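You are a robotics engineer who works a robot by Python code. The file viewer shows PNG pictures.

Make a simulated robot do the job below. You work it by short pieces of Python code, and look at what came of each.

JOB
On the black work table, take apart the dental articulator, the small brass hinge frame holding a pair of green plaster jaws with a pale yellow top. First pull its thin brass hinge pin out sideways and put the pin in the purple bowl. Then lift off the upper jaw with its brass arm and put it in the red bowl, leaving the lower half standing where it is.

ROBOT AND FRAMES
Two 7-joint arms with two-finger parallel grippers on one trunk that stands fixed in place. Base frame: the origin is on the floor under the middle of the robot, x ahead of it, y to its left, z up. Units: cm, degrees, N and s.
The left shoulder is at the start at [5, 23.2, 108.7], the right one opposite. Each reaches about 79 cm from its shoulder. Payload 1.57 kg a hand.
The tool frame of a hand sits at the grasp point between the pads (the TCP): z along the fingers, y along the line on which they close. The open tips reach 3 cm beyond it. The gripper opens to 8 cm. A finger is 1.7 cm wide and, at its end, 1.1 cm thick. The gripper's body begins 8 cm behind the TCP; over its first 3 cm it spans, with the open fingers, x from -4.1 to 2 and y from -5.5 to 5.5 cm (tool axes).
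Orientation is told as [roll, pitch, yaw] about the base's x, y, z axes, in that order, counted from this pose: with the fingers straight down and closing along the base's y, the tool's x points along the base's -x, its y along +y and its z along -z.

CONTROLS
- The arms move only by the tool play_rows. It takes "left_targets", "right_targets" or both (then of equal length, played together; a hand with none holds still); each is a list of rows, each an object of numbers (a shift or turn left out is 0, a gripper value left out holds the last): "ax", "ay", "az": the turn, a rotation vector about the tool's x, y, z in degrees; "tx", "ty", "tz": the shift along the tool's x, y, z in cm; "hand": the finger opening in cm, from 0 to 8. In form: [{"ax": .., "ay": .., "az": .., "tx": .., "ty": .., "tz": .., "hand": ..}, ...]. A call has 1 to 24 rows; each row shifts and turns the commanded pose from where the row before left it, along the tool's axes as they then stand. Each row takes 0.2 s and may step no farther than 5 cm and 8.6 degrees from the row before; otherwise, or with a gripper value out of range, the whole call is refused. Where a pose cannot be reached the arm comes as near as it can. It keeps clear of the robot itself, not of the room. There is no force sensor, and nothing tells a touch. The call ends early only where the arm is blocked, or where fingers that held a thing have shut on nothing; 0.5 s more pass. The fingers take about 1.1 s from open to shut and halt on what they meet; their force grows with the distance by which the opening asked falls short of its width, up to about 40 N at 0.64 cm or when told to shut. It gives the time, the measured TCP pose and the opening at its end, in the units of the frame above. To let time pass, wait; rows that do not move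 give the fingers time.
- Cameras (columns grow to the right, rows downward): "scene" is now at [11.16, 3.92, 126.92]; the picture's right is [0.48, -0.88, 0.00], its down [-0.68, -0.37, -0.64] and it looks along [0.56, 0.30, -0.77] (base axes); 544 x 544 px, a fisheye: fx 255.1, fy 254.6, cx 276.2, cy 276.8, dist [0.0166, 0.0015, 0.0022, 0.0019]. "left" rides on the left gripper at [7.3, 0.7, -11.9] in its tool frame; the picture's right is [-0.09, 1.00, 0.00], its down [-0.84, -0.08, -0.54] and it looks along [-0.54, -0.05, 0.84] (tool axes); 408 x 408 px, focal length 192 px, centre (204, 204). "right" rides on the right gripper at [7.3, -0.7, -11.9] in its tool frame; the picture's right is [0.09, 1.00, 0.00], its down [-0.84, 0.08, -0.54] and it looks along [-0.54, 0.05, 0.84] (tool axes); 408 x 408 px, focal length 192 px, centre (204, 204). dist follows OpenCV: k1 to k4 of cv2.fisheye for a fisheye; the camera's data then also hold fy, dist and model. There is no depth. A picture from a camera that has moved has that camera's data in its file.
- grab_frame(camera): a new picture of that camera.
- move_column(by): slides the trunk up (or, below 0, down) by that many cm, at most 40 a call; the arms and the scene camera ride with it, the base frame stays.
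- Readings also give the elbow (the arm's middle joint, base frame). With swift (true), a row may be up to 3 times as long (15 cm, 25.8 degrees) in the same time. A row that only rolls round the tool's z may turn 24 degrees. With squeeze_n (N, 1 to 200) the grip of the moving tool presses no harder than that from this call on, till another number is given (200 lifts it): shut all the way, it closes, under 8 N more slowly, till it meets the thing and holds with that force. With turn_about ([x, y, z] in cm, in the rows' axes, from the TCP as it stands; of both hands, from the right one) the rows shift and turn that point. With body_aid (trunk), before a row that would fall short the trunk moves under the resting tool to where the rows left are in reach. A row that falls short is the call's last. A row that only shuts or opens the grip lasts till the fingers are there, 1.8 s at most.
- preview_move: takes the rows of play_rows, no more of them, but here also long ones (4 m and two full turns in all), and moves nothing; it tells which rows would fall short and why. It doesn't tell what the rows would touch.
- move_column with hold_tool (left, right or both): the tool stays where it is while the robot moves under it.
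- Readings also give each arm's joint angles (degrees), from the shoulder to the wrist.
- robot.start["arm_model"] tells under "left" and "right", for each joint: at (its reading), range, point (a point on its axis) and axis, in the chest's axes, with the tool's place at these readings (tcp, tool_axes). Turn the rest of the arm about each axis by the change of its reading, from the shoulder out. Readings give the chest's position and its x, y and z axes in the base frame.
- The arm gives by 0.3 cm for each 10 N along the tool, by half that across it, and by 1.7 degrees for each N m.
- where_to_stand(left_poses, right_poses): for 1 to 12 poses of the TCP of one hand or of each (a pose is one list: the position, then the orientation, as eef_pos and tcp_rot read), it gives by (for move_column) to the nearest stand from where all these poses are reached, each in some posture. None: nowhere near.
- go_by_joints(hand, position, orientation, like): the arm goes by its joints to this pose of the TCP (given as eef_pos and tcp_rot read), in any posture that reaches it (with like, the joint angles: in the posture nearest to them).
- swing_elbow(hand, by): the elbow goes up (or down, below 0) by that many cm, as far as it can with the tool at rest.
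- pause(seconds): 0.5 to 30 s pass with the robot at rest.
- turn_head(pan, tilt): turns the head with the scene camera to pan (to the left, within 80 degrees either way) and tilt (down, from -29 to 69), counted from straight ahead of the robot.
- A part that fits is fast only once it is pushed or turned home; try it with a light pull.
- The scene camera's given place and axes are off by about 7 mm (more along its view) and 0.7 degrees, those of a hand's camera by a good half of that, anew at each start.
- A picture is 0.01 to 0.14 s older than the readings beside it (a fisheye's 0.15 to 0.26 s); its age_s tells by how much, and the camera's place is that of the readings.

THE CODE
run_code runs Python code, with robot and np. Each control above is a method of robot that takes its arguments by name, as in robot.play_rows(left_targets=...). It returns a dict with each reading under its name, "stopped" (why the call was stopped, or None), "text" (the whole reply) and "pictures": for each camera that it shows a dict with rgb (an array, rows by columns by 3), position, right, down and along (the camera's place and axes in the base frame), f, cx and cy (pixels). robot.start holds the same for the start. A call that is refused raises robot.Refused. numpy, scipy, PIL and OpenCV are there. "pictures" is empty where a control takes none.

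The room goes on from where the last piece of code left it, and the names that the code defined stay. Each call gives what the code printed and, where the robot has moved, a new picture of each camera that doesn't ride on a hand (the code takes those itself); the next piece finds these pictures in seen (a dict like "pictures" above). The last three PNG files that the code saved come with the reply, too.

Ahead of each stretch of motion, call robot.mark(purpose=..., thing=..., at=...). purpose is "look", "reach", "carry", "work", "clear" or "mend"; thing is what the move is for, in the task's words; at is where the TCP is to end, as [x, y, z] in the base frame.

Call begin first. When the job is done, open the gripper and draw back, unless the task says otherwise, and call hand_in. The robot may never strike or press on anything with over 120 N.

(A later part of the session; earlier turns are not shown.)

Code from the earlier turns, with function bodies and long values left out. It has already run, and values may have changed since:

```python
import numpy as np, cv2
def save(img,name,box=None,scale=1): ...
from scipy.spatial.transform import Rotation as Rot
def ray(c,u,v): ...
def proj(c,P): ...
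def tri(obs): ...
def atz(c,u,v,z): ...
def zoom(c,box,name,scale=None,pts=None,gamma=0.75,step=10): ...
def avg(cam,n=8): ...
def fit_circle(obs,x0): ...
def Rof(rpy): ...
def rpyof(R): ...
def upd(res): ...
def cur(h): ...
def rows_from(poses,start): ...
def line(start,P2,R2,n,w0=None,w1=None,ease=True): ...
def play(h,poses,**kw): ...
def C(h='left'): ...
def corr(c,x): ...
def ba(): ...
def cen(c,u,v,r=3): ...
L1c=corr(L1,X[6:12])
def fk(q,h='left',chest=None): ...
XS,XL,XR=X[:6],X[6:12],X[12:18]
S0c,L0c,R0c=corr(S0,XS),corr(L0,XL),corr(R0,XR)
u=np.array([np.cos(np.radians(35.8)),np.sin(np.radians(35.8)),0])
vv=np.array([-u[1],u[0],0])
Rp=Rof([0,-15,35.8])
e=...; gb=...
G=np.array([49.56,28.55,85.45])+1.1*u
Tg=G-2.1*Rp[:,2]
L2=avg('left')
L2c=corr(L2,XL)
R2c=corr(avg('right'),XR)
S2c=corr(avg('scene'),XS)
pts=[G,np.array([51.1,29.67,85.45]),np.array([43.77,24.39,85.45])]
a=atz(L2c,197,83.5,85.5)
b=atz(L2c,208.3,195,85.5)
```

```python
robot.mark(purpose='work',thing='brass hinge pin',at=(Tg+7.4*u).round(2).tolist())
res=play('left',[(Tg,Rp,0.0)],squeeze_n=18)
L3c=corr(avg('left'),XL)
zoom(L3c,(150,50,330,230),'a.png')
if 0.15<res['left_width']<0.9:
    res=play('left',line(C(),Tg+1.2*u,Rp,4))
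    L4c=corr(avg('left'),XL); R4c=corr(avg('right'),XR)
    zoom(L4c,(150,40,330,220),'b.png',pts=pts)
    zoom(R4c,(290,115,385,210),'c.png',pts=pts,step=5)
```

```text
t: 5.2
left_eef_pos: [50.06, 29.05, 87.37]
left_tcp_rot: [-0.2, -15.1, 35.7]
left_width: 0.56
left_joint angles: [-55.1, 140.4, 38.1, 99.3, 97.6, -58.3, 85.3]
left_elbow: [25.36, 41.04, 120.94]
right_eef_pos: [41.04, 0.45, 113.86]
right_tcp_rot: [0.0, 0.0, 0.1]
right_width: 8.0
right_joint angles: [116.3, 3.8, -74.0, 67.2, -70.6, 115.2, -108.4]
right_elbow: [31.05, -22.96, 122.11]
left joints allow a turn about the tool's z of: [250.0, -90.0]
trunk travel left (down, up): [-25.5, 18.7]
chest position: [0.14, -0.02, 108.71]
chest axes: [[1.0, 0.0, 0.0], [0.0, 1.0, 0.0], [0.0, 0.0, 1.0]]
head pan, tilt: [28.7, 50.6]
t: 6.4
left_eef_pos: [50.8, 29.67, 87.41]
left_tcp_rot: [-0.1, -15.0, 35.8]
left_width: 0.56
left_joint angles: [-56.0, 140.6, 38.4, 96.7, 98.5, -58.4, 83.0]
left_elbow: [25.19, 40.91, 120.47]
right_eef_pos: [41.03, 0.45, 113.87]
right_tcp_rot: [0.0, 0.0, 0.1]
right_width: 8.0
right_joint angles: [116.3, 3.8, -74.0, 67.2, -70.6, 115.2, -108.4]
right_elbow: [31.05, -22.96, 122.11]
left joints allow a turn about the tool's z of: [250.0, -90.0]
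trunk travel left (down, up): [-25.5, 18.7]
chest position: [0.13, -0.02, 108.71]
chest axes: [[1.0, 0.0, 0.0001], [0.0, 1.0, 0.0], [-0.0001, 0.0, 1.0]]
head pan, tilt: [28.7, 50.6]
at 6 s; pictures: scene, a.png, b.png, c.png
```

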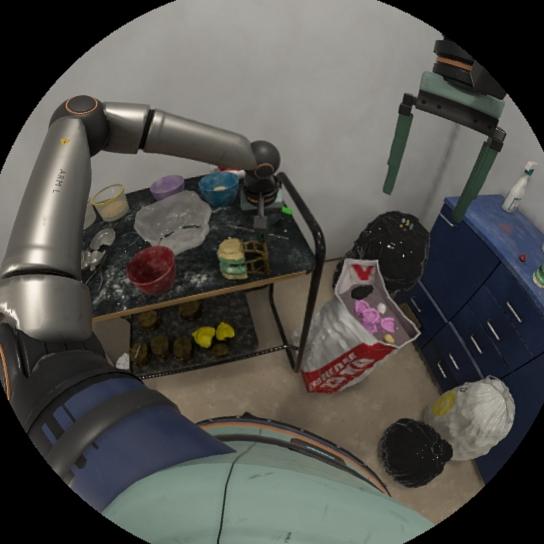

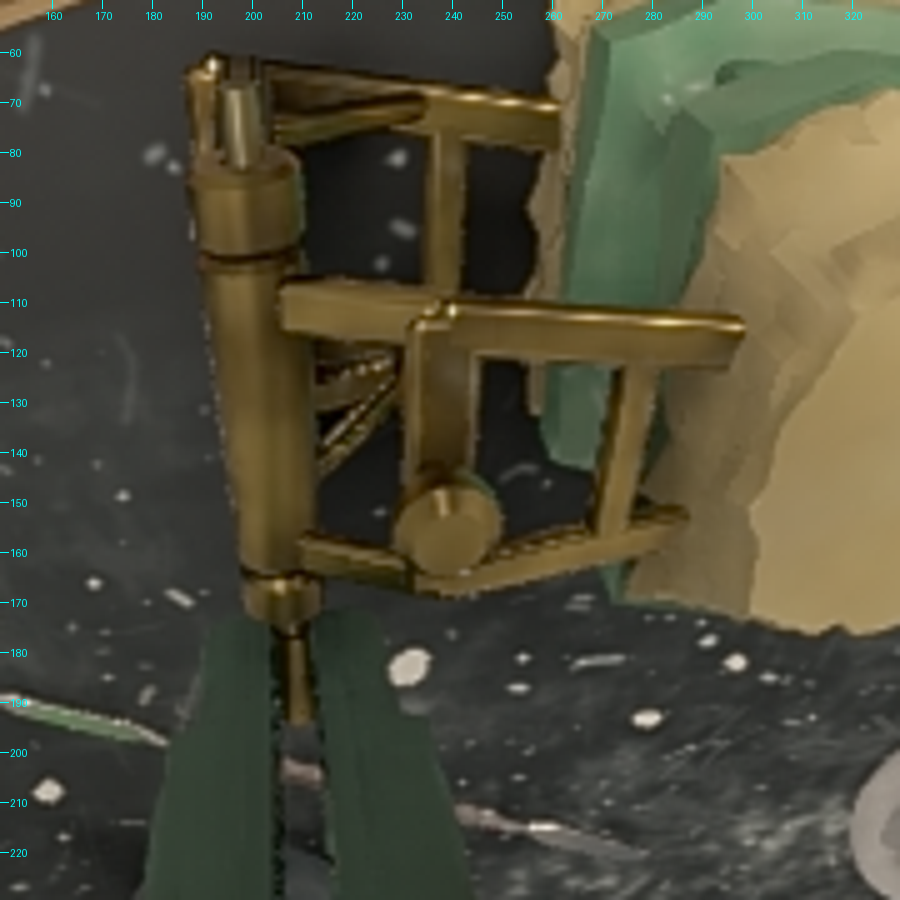

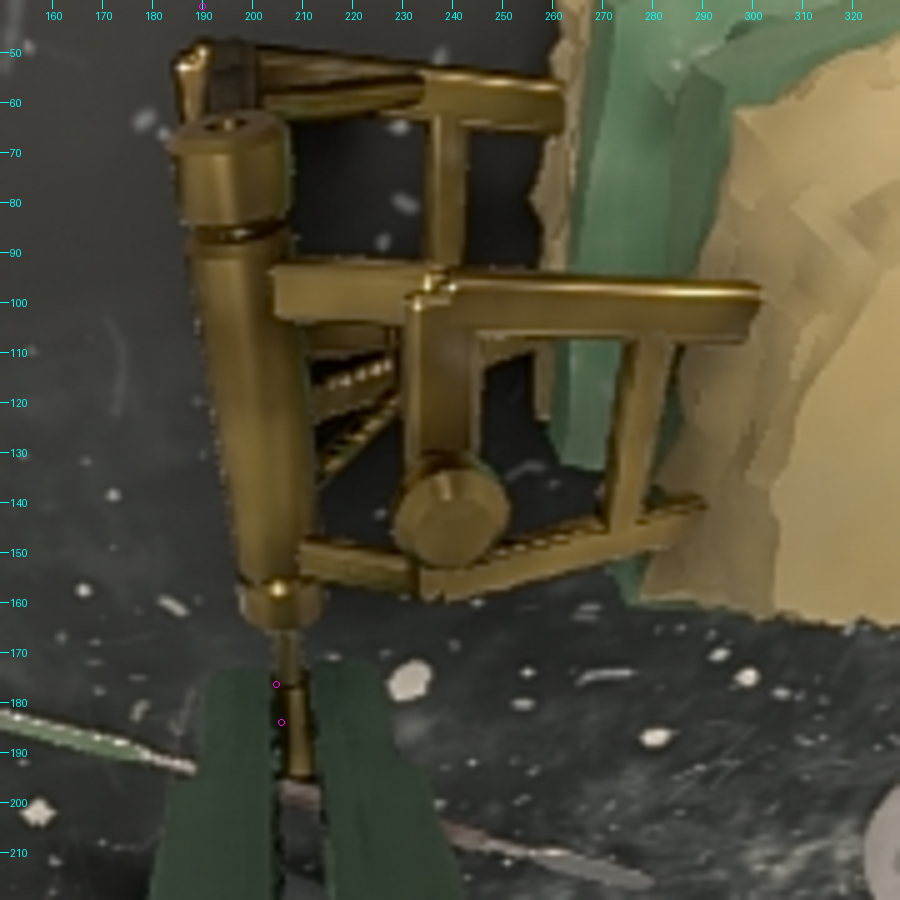

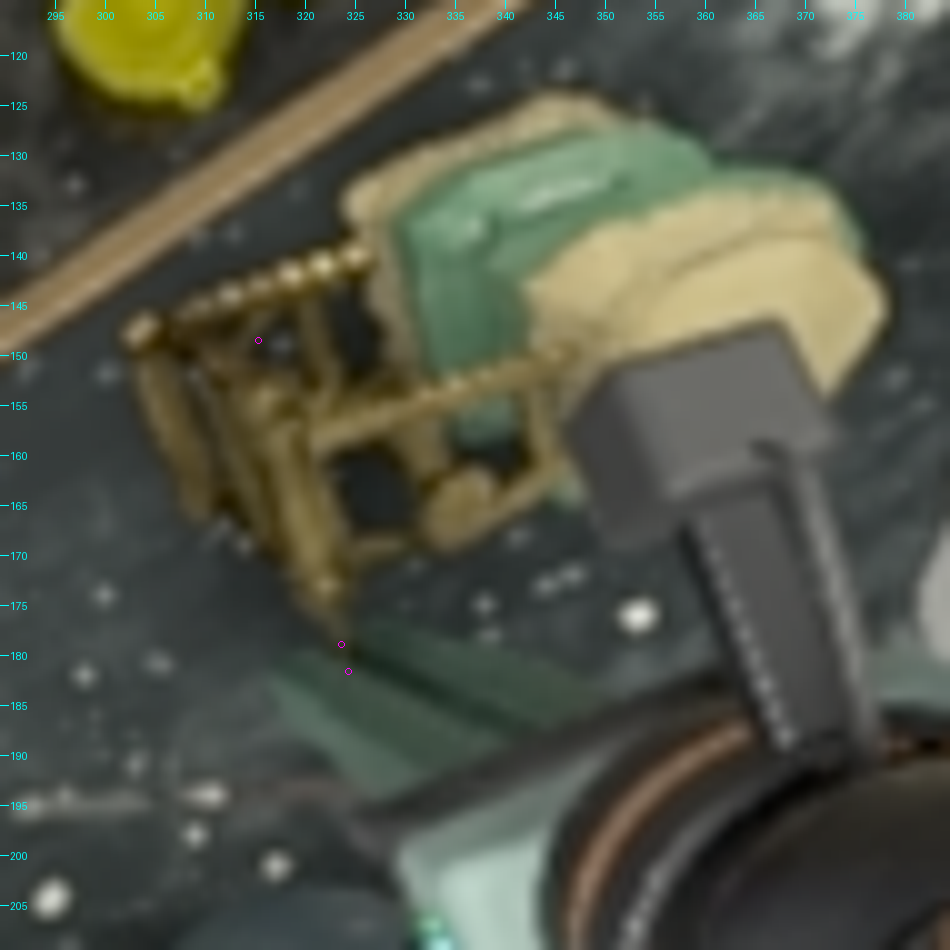

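```python
res=play('left',line(C(),Tg+4.6*u,Rp,7))
L5c=corr(avg('left'),XL); R5c=corr(avg('right'),XR)
zoom(L5c,(130,0,350,220),'b.png',pts=pts)
zoom(R5c,(290,115,385,210),'c.png',pts=pts,step=5)
```

```text
t: 8.1
left_eef_pos: [53.64, 31.66, 87.37]
left_tcp_rot: [-0.1, -15.0, 35.7]
left_width: 0.56
left_joint angles: [-59.3, 141.3, 39.6, 87.8, 101.5, -58.8, 75.4]
left_elbow: [26.22, 40.74, 119.7]
right_eef_pos: [41.04, 0.45, 113.86]
right_tcp_rot: [0.0, 0.0, 0.1]
right_width: 8.0
right_joint angles: [116.3, 3.8, -74.0, 67.2, -70.6, 115.2, -108.4]
right_elbow: [31.05, -22.96, 122.11]
left joints allow a turn about the tool's z of: [240.0, -100.0]
trunk travel left (down, up): [-25.5, 18.7]
chest position: [0.14, -0.03, 108.71]
chest axes: [[1.0, 0.0, 0.0], [0.0, 1.0, 0.0001], [0.0, -0.0001, 1.0]]
head pan, tilt: [28.7, 50.6]
at 8 s; pictures: scene, b.png, c.png
```

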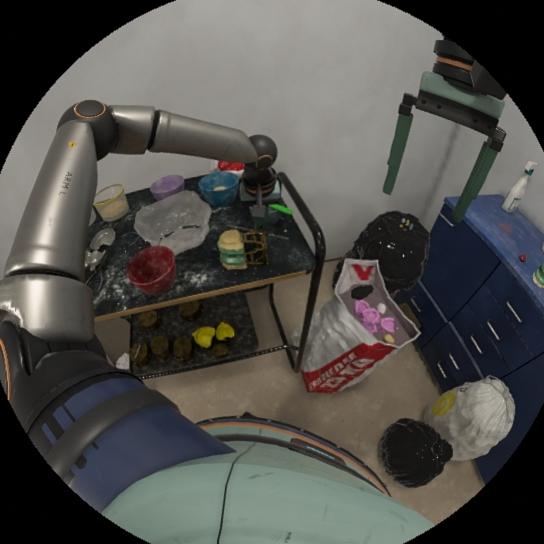

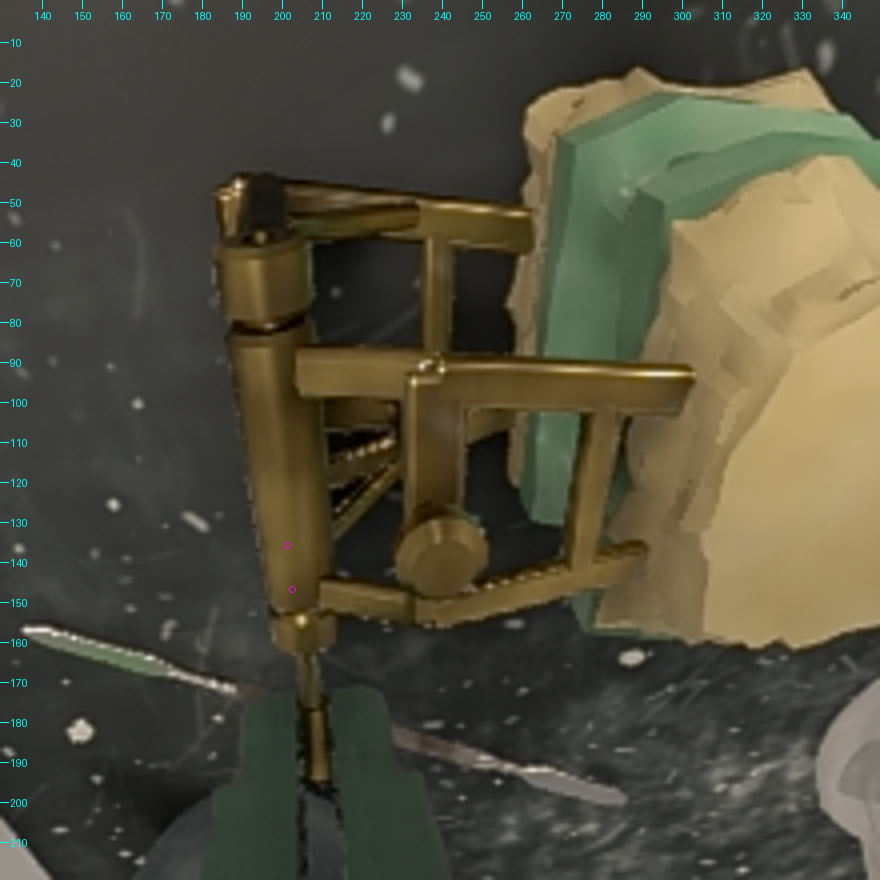

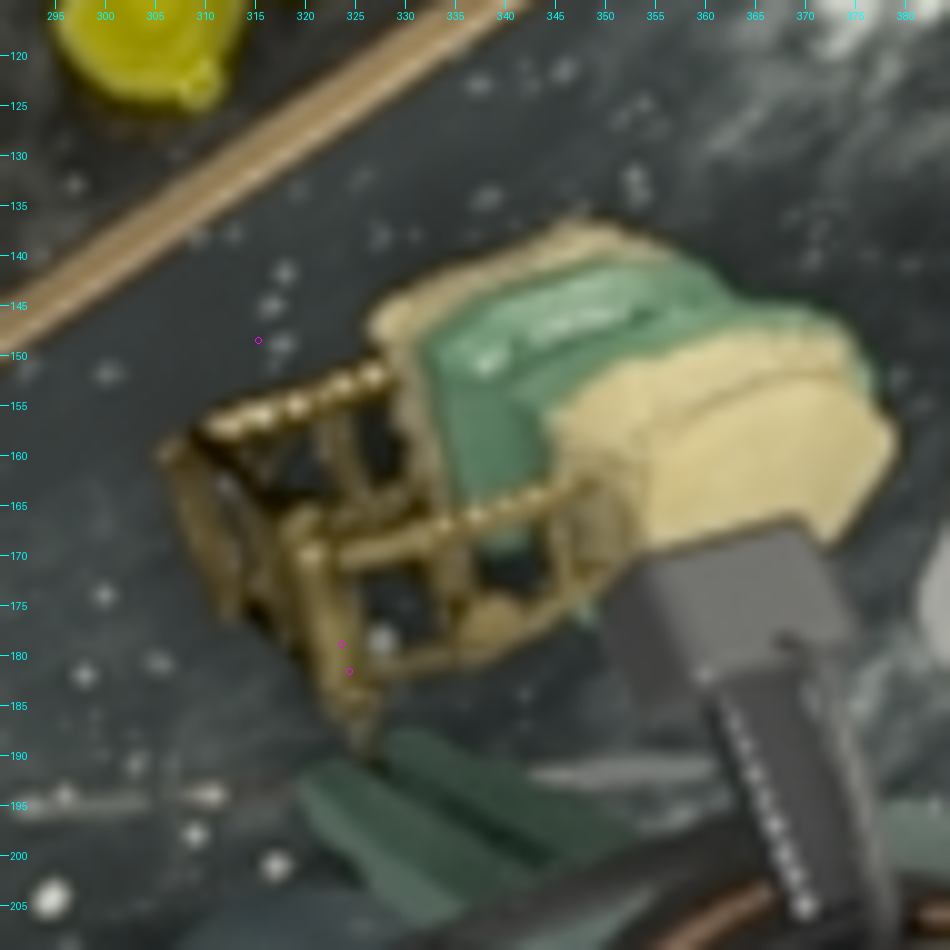

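```python
S5c=corr(avg('scene',16),XS)
zoom(S5c,(210,210,280,280),'a.png',step=5)
O=np.array([43.77,24.45,0])
def loc(P): d=np.array(P)-O; return np.array([d@u,d@vv,d[2]]).round(2)
def wor(a,b,z): return O+a*u+b*vv+np.array([0,0,z])
for nm,ob in dict(
 corner0=[(L1c,195.5,69.5),(L2c,189,64),(R0c,302.5,147.3),(S0c,267.8,274)],
 corner5=[(L5c,186,46),(R5c,306,160)],
 base0=[(S0c,246.5,278.5),(L0c,171,152.5),(R0c,324,132.5)],
 knob0=[(L1c,228,133.5),(L2c,238.5,158),(S0c,254,242)],
 knob5=[(L5c,240,139),(R5c,338.5,176.5)],
 ).items():
    P,e=tri(ob); print(nm,P,loc(P),e)
print(loc(atz(R0c,324,133,80.5)),loc(atz(R5c,326.7,147,80.5)))
print(loc(atz(R0c,346,123,80.5)),loc(atz(R5c,348.5,136.5,80.5)))
print(loc(atz(R0c,378,144,88)),loc(atz(R5c,379.3,158.5,88)))
print('edge',[loc(atz(L1c,*uv,80)) for uv in[(110,79),(200,53),(300,24)]])
print('handle',tri([(L1c,80,130),(S0c,321,248)]))
print('left cam',loc(L5c['position']))
zoom(L5c,(0,0,408,408),'b.png',step=40)
```

```text
corner0 [44.92 24.47 79.84] [ 0.94 -0.66 79.84] [[0.4, 0.4], [-1.3, 2.3], [-0.2, -1.1], [-0.1, -0.4]]
corner5 [47.84 26.39 80.33] [ 4.44 -0.81 80.33] [[-1.8, 2.3], [0.4, -0.7]]
base0 [41.34 28.19 79.84] [ 0.22  4.45 79.84] [[0.2, -0.5], [0.2, -0.3], [-0.3, -0.2]]
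knob0 [45.65 28.19 87.98] [ 3.71  1.93 87.98] [[1.2, -0.3], [-1.8, 0.4], [0.0, -0.0]]
knob5 [48.51 30.31 87.95] [ 7.27  1.98 87.95] [[-0.6, 0.9], [0.1, -0.2]]
[ 0.09  4.2  80.5 ] [ 3.72  4.07 80.5 ]
[ 0.37  8.87 80.5 ] [ 3.76  8.89 80.5 ]
[ 3.87  9.87 88.  ] [ 7.29  9.85 88.  ]
edge [array([ 1.02, -9.61, 80.  ]), array([-0.42, -0.13, 80.  ]), array([-1.81,  8.93, 80.  ])]
handle (array([56.37, 15.82, 82.44]), [[-1.9, 2.0], [-0.8, 0.9]])
left cam [ 1.93  0.4  97.11]
at 8 s; pictures: a.png, b.png
```

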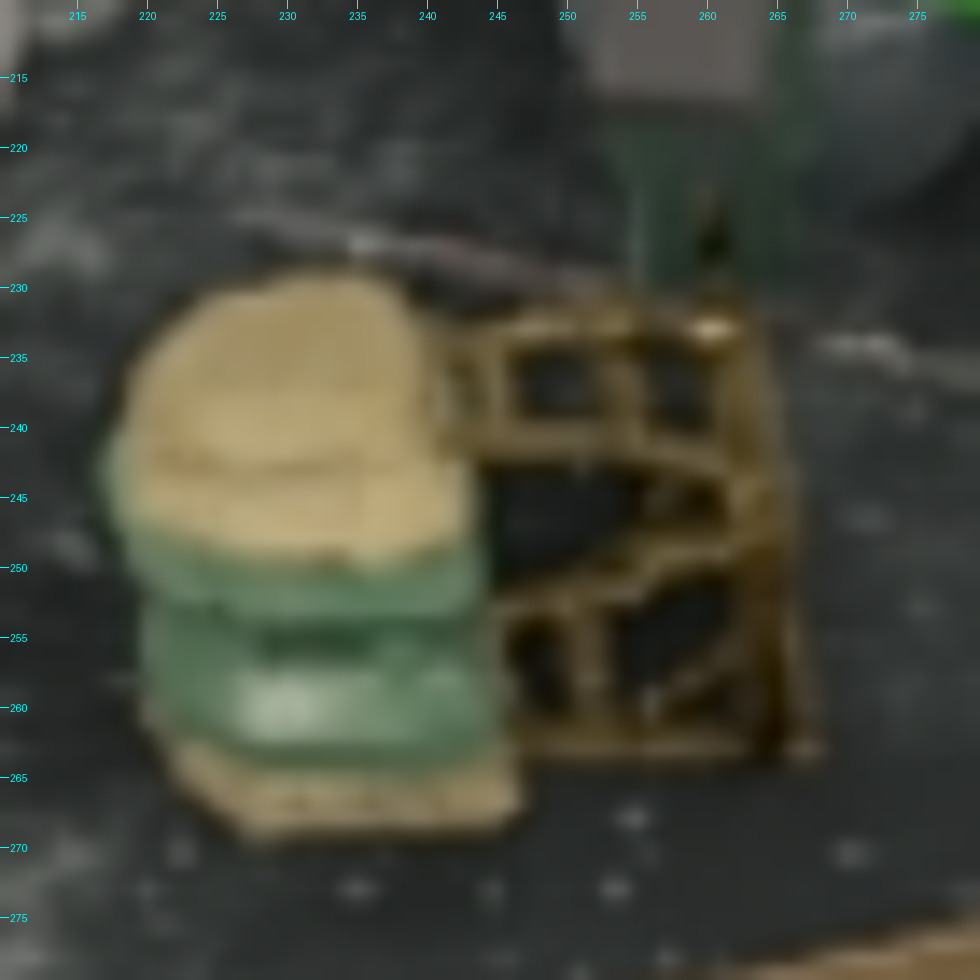

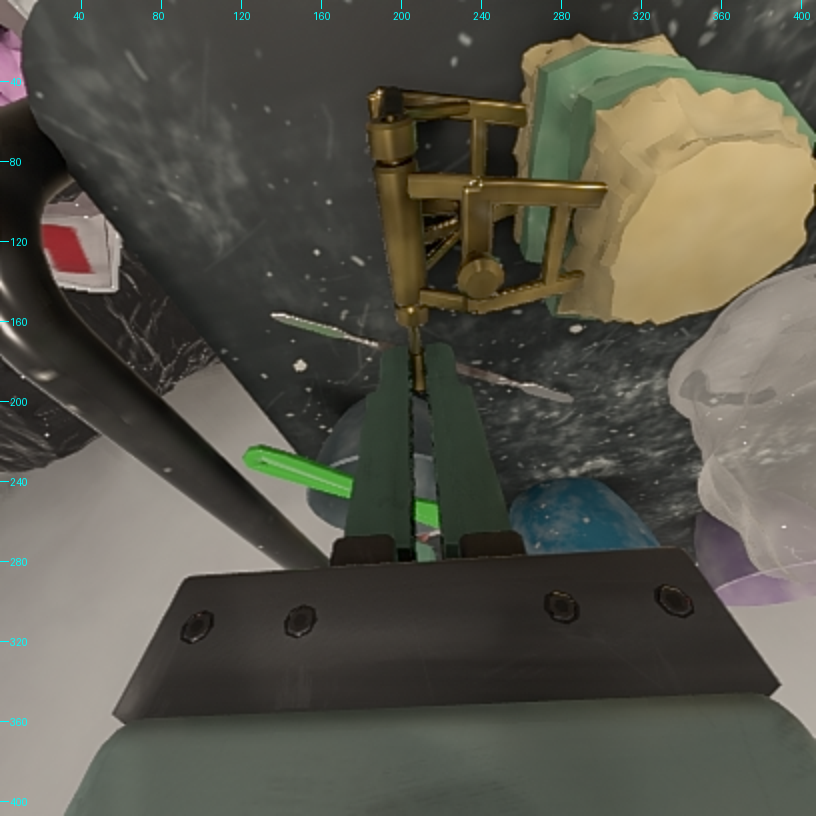

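```python
Rh=Rof([0,-62,35.8]); post=wor(4.5,0,83.8); Th=post-2.2*Rh[:,2]; Thp=Th-5.5*Rh[:,2]
def bez(start,ctrl,P2,R2,n,w0=None,w1=None,rot_end=1.0,rot_start=0.0):
    P,R=start; rv=Rot.from_matrix(R.T@R2).as_rotvec(); cp=[np.array(q,float) for q in [P]+list(ctrl)+[P2]]
    def B(s):
        q=cp
        while len(q)>1: q=[(1-s)*a+s*b for a,b in zip(q,q[1:])]
        return q[0]
    ss=np.linspace(0,1,300); Ps=np.array([B(s) for s in ss]); Ls=np.r_[0,np.cumsum(np.linalg.norm(np.diff(Ps,axis=0),axis=1))]
    out=[]
    for i in range(1,n+1):
        t=i/n; s=0.5*t+0.5*(3*t*t-2*t**3); k=np.clip((t-rot_start)/(rot_end-rot_start),0,1); k=0.7*k+0.3*(3*k*k-2*k**3)
        out.append((B(np.interp(s*Ls[-1],Ls,ss)),R@Rot.from_rotvec(rv*k).as_matrix(),None if w1 is None else w0+(w1-w0)*s))
    return out
def handpts(P,R):
    q=[[x,y,z] for x in(-.85,.85) for y in(-3,3) for z in(3,0,-4)]+[[x,y,z] for x in(-4.1,-1,2) for y in(-5.5,0,5.5) for z in(-8,-11)]+[[x,y,z] for x in(-4.5,0,4.5) for y in(-4.5,0,4.5) for z in(-14,-18,-23)]+[[7.3+x,y,-12.9+z] for x in(-2,2.5) for y in(-2.5,2.5) for z in(-2,2)]
    return P+np.array(q)@R.T
from scipy.spatial.distance import cdist
posesR=bez(cur('right'),[Thp-14*Rh[:,2]+np.array([4,-4,-3])],Thp,Rh,12,8,3.0)
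LP=handpts(*cur('left'))
for q in posesR+[(Th,Rh)]:
    hp=handpts(q[0],q[1]); print(q[0].round(1),cdist(hp,LP).min().round(1),hp[:,2].min().round(1),cdist(hp,[[55,15,z] for z in(80,85,90,95)]).min().round(1))
print(robot.preview_move(right_targets=rows_from(posesR+line((Thp,Rh),Th,Rh,3)+line((Th,Rh),Th-3.5*u,Rh,2),cur('right')))['text'])
```

```text
[ 40.7   1.3 112.2] 18.8 109.1 22.3
[ 40.2   2.4 110. ] 17.7 106.8 20.7
[ 39.7   3.9 107.5] 16.1 104.2 19.0
[ 39.3   5.6 104.6] 13.7 101.2 17.3
[ 38.9   7.5 101.5] 11.5 98.2 16.0
[38.7  9.7 98.5] 9.9 95.2 15.2
[38.7 12.1 95.6] 8.6 92.4 13.9
[38.9 14.5 92.9] 7.5 89.9 12.6
[39.5 17.1 90.7] 7.5 87.9 11.7
[40.2 19.4 89.1] 7.6 86.5 11.5
[41.1 21.5 88. ] 7.3 85.4 11.5
[41.9 23.1 87.4] 7.4 83.9 11.7
[45.8 25.9 84.8] 4.7 81.3 10.9
every row is in reach
at 8 s; pictures: scene
```

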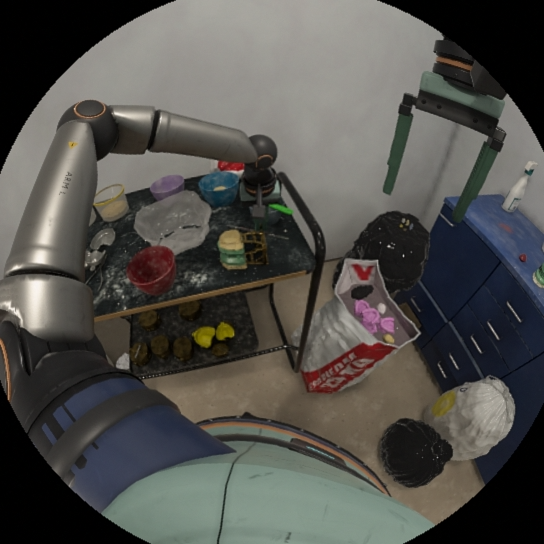

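```python
robot.mark(purpose='mend',thing='lower half of the articulator',at=Thp.round(2).tolist())
res=play('right',posesR)
R6c=corr(avg('right'),XR); L6c=corr(avg('left'),XL)
pp=[wor(4.5,0,z) for z in(80,82,83.8,85.45)]
zoom(R6c,(0,0,408,408),'a.png',step=40,pts=pp)
zoom(R6c,(150,90,290,230),'b.png',pts=pp)
```

```text
t: 11.1
left_eef_pos: [53.66, 31.67, 87.38]
left_tcp_rot: [-0.2, -15.0, 35.7]
left_width: 0.56
left_joint angles: [-59.4, 141.3, 39.5, 87.8, 101.4, -58.6, 75.5]
left_elbow: [25.99, 40.51, 119.6]
right_eef_pos: [41.98, 22.99, 87.61]
right_tcp_rot: [0.2, -62.1, 35.8]
right_width: 2.96
right_joint angles: [95.3, -17.4, -115.9, 92.2, -156.7, 62.2, -71.7]
right_elbow: [32.41, -12.8, 110.64]
right joints allow a turn about the tool's z of: [260.0, -110.0]
trunk travel left (down, up): [-25.5, 18.7]
chest position: [-0.04, -0.02, 108.73]
chest axes: [[1.0, 0.0, 0.0], [0.0, 1.0, 0.0001], [0.0, -0.0001, 1.0]]
head pan, tilt: [28.7, 50.6]
at 11 s; pictures: scene, a.png, b.png
```

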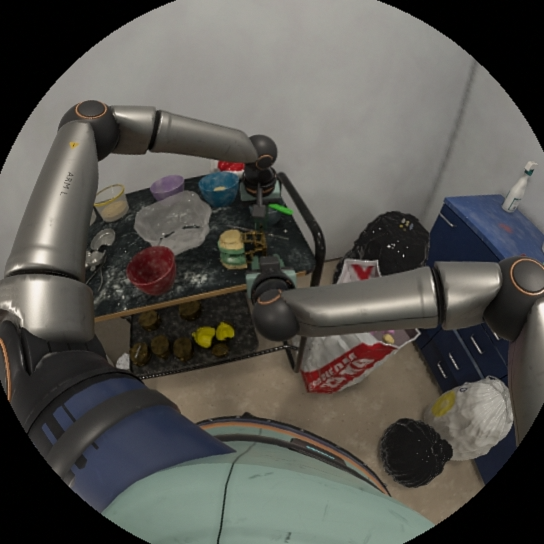

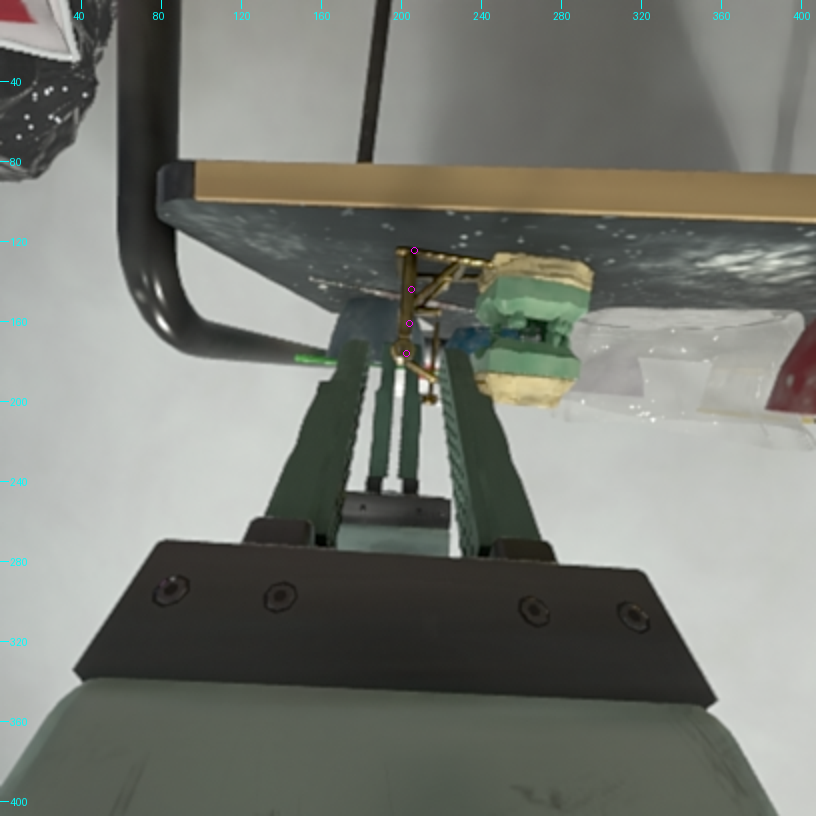

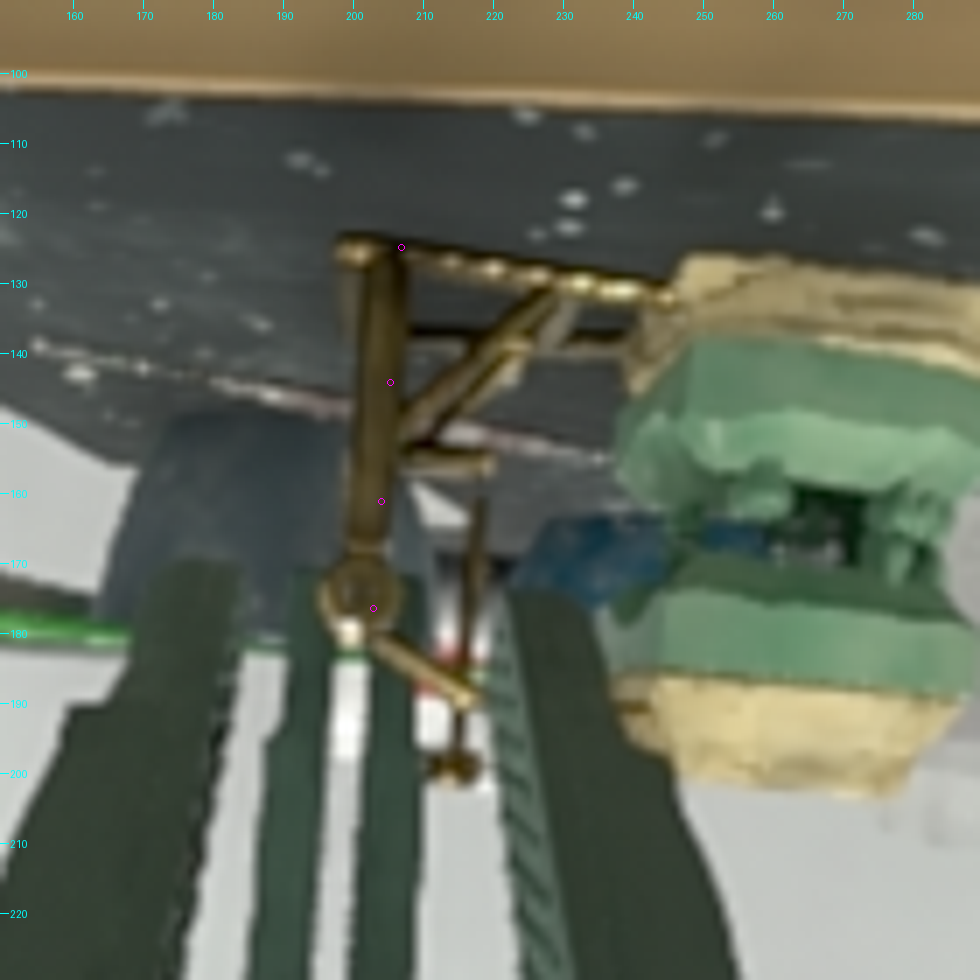

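```python
Pr,Rr=cur('right')
tp=[Pr+Rr@np.array([x,y,3]) for x in(-.8,.8) for y in(-1.55,1.55)]
zoom(R6c,(170,150,240,220),'a.png',pts=tp,step=5)
zoom(L6c,(150,0,250,100),'b.png',pts=tp,step=5)
zoom(R6c,(225,115,315,205),'c.png',step=5)
P,e=tri([(R6c,201,174.7),(L6c,194.5,59)]); print(P,loc(P),e)
print('left tcp',loc(cur('left')[0]),'right',loc(Pr),loc(Thp))
for uv in[(194.5,59),(196,80),(205,151),(206,160),(208,176),(209,194)]: print(loc(atz(L6c,*uv,85.3)))
```

```text
[47.23 26.8  85.29] [ 4.18 -0.12 85.29] [[1.0, 0.0], [-2.1, 0.3]]
left tcp [1.224e+01 7.000e-02 8.738e+01] right [-2.31 -0.14 87.61] [-2.3   0.   87.41]
[ 4.18 -0.   85.3 ]
[ 5.09e+00 -4.00e-02  8.53e+01]
[9.46e+00 7.00e-02 8.53e+01]
[1.022e+01 8.000e-02 8.530e+01]
[11.74  0.12 85.3 ]
[1.375e+01 5.000e-02 8.530e+01]
at 11 s; pictures: a.png, b.png, c.png
```

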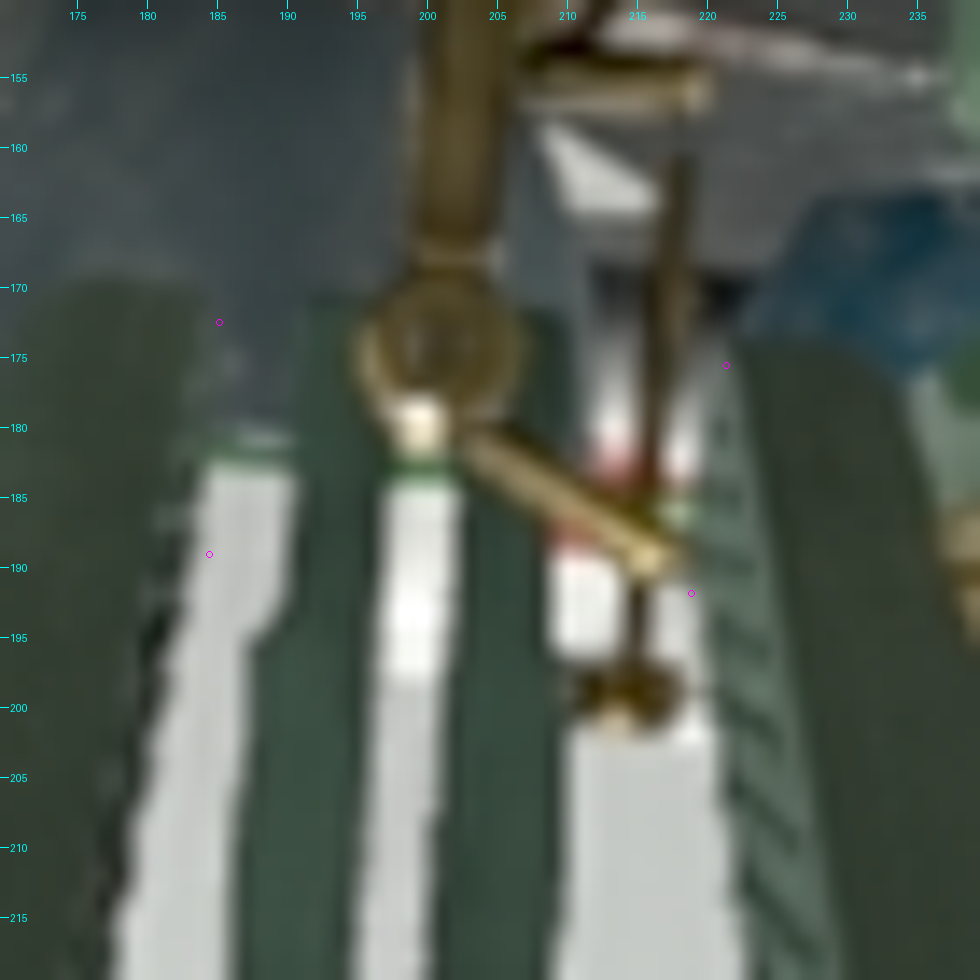

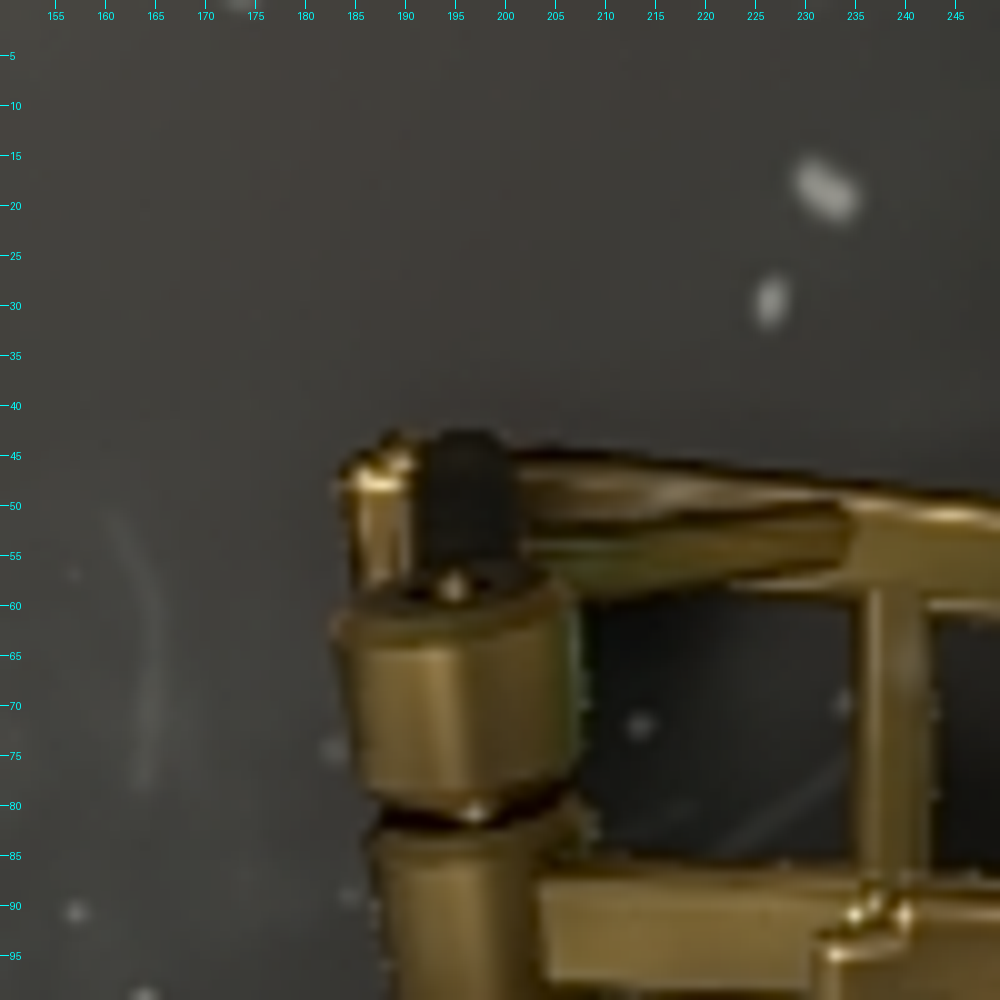

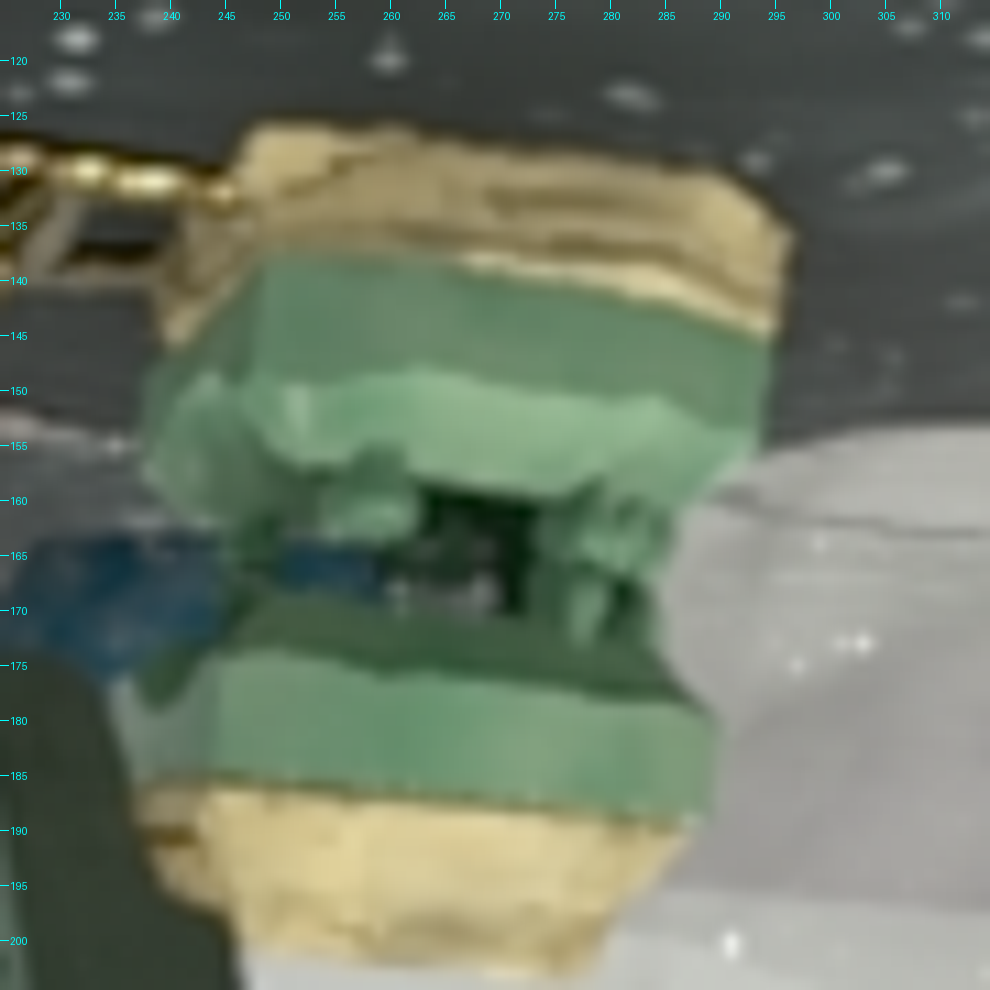

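```python
Th=wor(4.65,-0.1,85.3)-2.5*Rh[:,2]
robot.mark(purpose='mend',thing='lower half of the articulator',at=Th.round(2).tolist())
res=play('right',line(C('right'),Th,Rh,5,3.0,2.4))
R7c=corr(avg('right'),XR); L7c=corr(avg('left'),XL)
print(loc(cur('right')[0]),loc(Th))
zoom(R7c,(160,130,250,220),'a.png',step=5)
zoom(L7c,(140,0,260,120),'b.png',step=5)
```

```text
t: 12.7
left_eef_pos: [53.66, 31.67, 87.38]
left_tcp_rot: [-0.2, -15.0, 35.7]
left_width: 0.56
left_joint angles: [-59.4, 141.3, 39.6, 87.8, 101.4, -58.6, 75.5]
left_elbow: [25.99, 40.51, 119.6]
right_eef_pos: [46.0, 25.82, 86.51]
right_tcp_rot: [0.0, -62.0, 35.8]
right_width: 2.35
right_joint angles: [92.5, -21.6, -117.2, 77.5, -154.8, 53.2, -76.1]
right_elbow: [31.68, -10.65, 108.87]
right joints allow a turn about the tool's z of: [260.0, -100.0]
trunk travel left (down, up): [-25.5, 18.7]
chest position: [-0.04, -0.01, 108.73]
chest axes: [[1.0, 0.0, 0.0], [0.0, 1.0, 0.0001], [0.0, -0.0001, 1.0]]
head pan, tilt: [28.7, 50.6]
[ 2.61 -0.19 86.51] [ 2.44 -0.1  86.47]
at 13 s; pictures: scene, a.png, b.png
```

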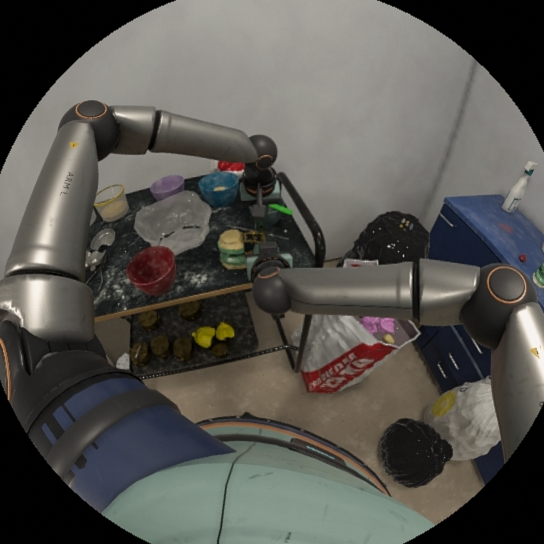

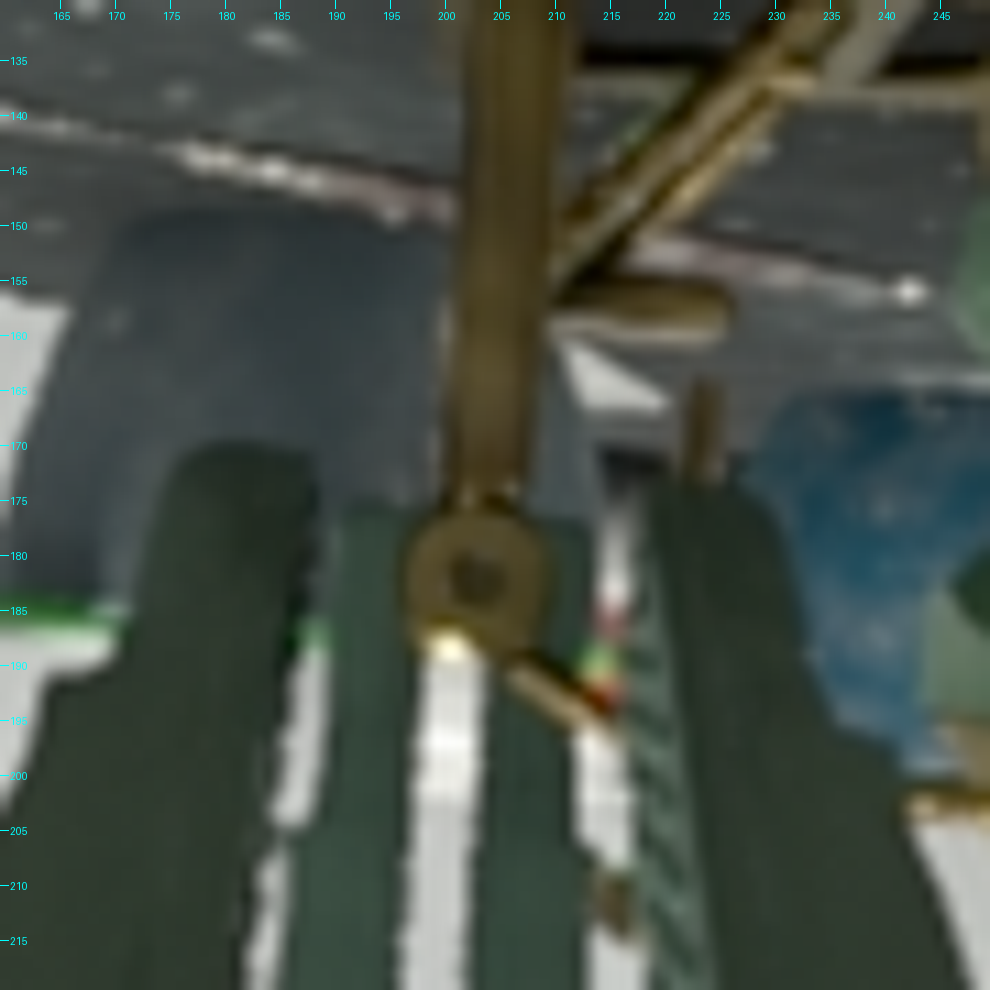

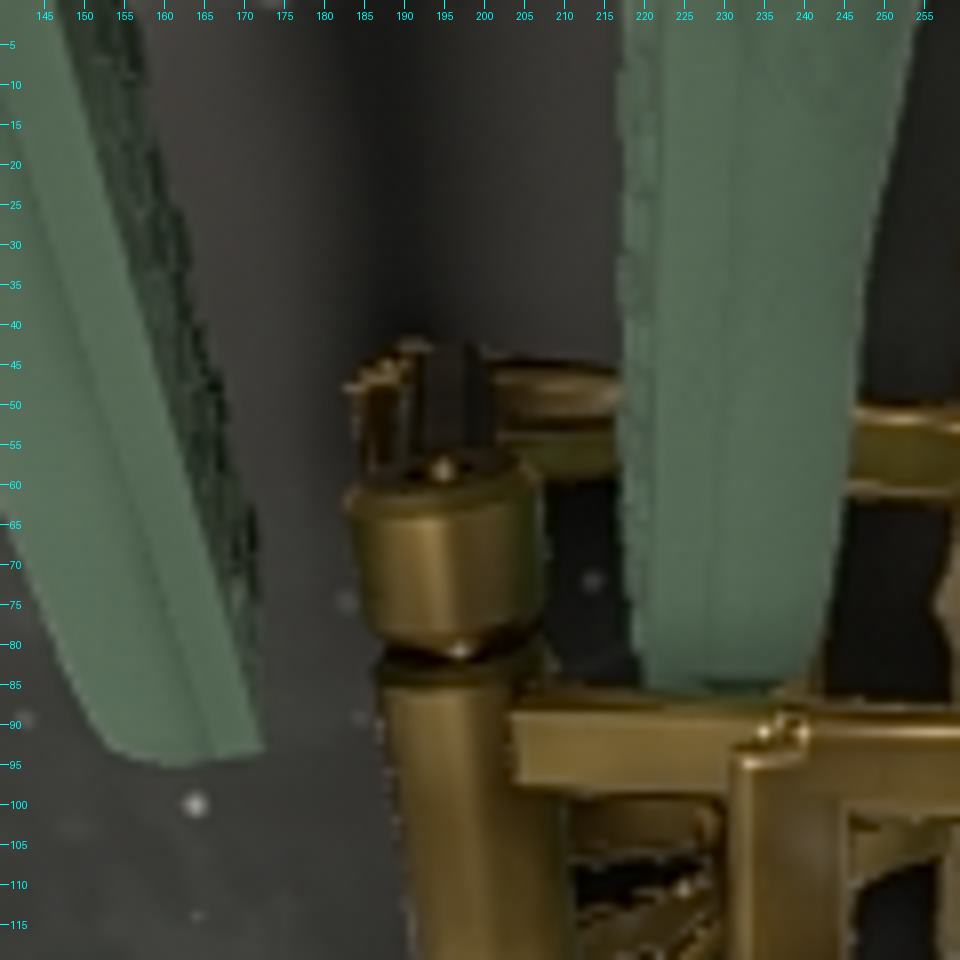

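```python
Th=Th-0.35*u
res=play('right',[(Th,Rh,None),(Th,Rh,None)])
print(loc(cur('right')[0]))
L7c=corr(avg('left'),XL)
zoom(L7c,(140,0,260,120),'a.png',step=5)
if loc(cur('right')[0])[0]<2.38:
    res=play('right',[(Th,Rh,0.0)],squeeze_n=25)
    R8c=corr(avg('right'),XR); L8c=corr(avg('left'),XL)
    zoom(R8c,(160,100,330,230),'c.png')
    zoom(L8c,(130,0,350,220),'b.png')
```

```text
t: 13.4
left_eef_pos: [53.66, 31.67, 87.38]
left_tcp_rot: [-0.2, -15.0, 35.7]
left_width: 0.56
left_joint angles: [-59.4, 141.3, 39.6, 87.8, 101.4, -58.6, 75.5]
left_elbow: [25.99, 40.51, 119.6]
right_eef_pos: [45.43, 25.45, 86.65]
right_tcp_rot: [0.1, -62.0, 35.7]
right_width: 2.35
right_joint angles: [92.6, -21.2, -117.2, 78.8, -155.1, 54.0, -75.5]
right_elbow: [31.74, -10.93, 108.98]
right joints allow a turn about the tool's z of: [260.0, -100.0]
trunk travel left (down, up): [-25.5, 18.7]
chest position: [-0.04, -0.02, 108.73]
chest axes: [[1.0, 0.0, -0.0001], [0.0, 1.0, 0.0001], [0.0001, -0.0001, 1.0]]
head pan, tilt: [28.7, 50.6]
[ 1.93 -0.16 86.65]
t: 14.3
left_eef_pos: [53.66, 31.67, 87.38]
left_tcp_rot: [-0.2, -15.0, 35.8]
left_width: 0.56
left_joint angles: [-59.4, 141.3, 39.5, 87.8, 101.4, -58.6, 75.5]
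left_elbow: [25.99, 40.51, 119.6]
right_eef_pos: [45.4, 25.47, 86.66]
right_tcp_rot: [0.3, -61.9, 35.6]
right_width: 1.19
right_joint angles: [92.6, -21.2, -117.2, 78.9, -155.2, 53.9, -75.5]
right_elbow: [31.74, -10.93, 108.98]
right joints allow a turn about the tool's z of: [260.0, -100.0]
trunk travel left (down, up): [-25.5, 18.7]
chest position: [-0.04, -0.01, 108.73]
chest axes: [[1.0, 0.0, 0.0], [0.0, 1.0, 0.0], [0.0, 0.0, 1.0]]
head pan, tilt: [28.7, 50.6]
at 14 s; pictures: scene, a.png, c.png, b.png
```

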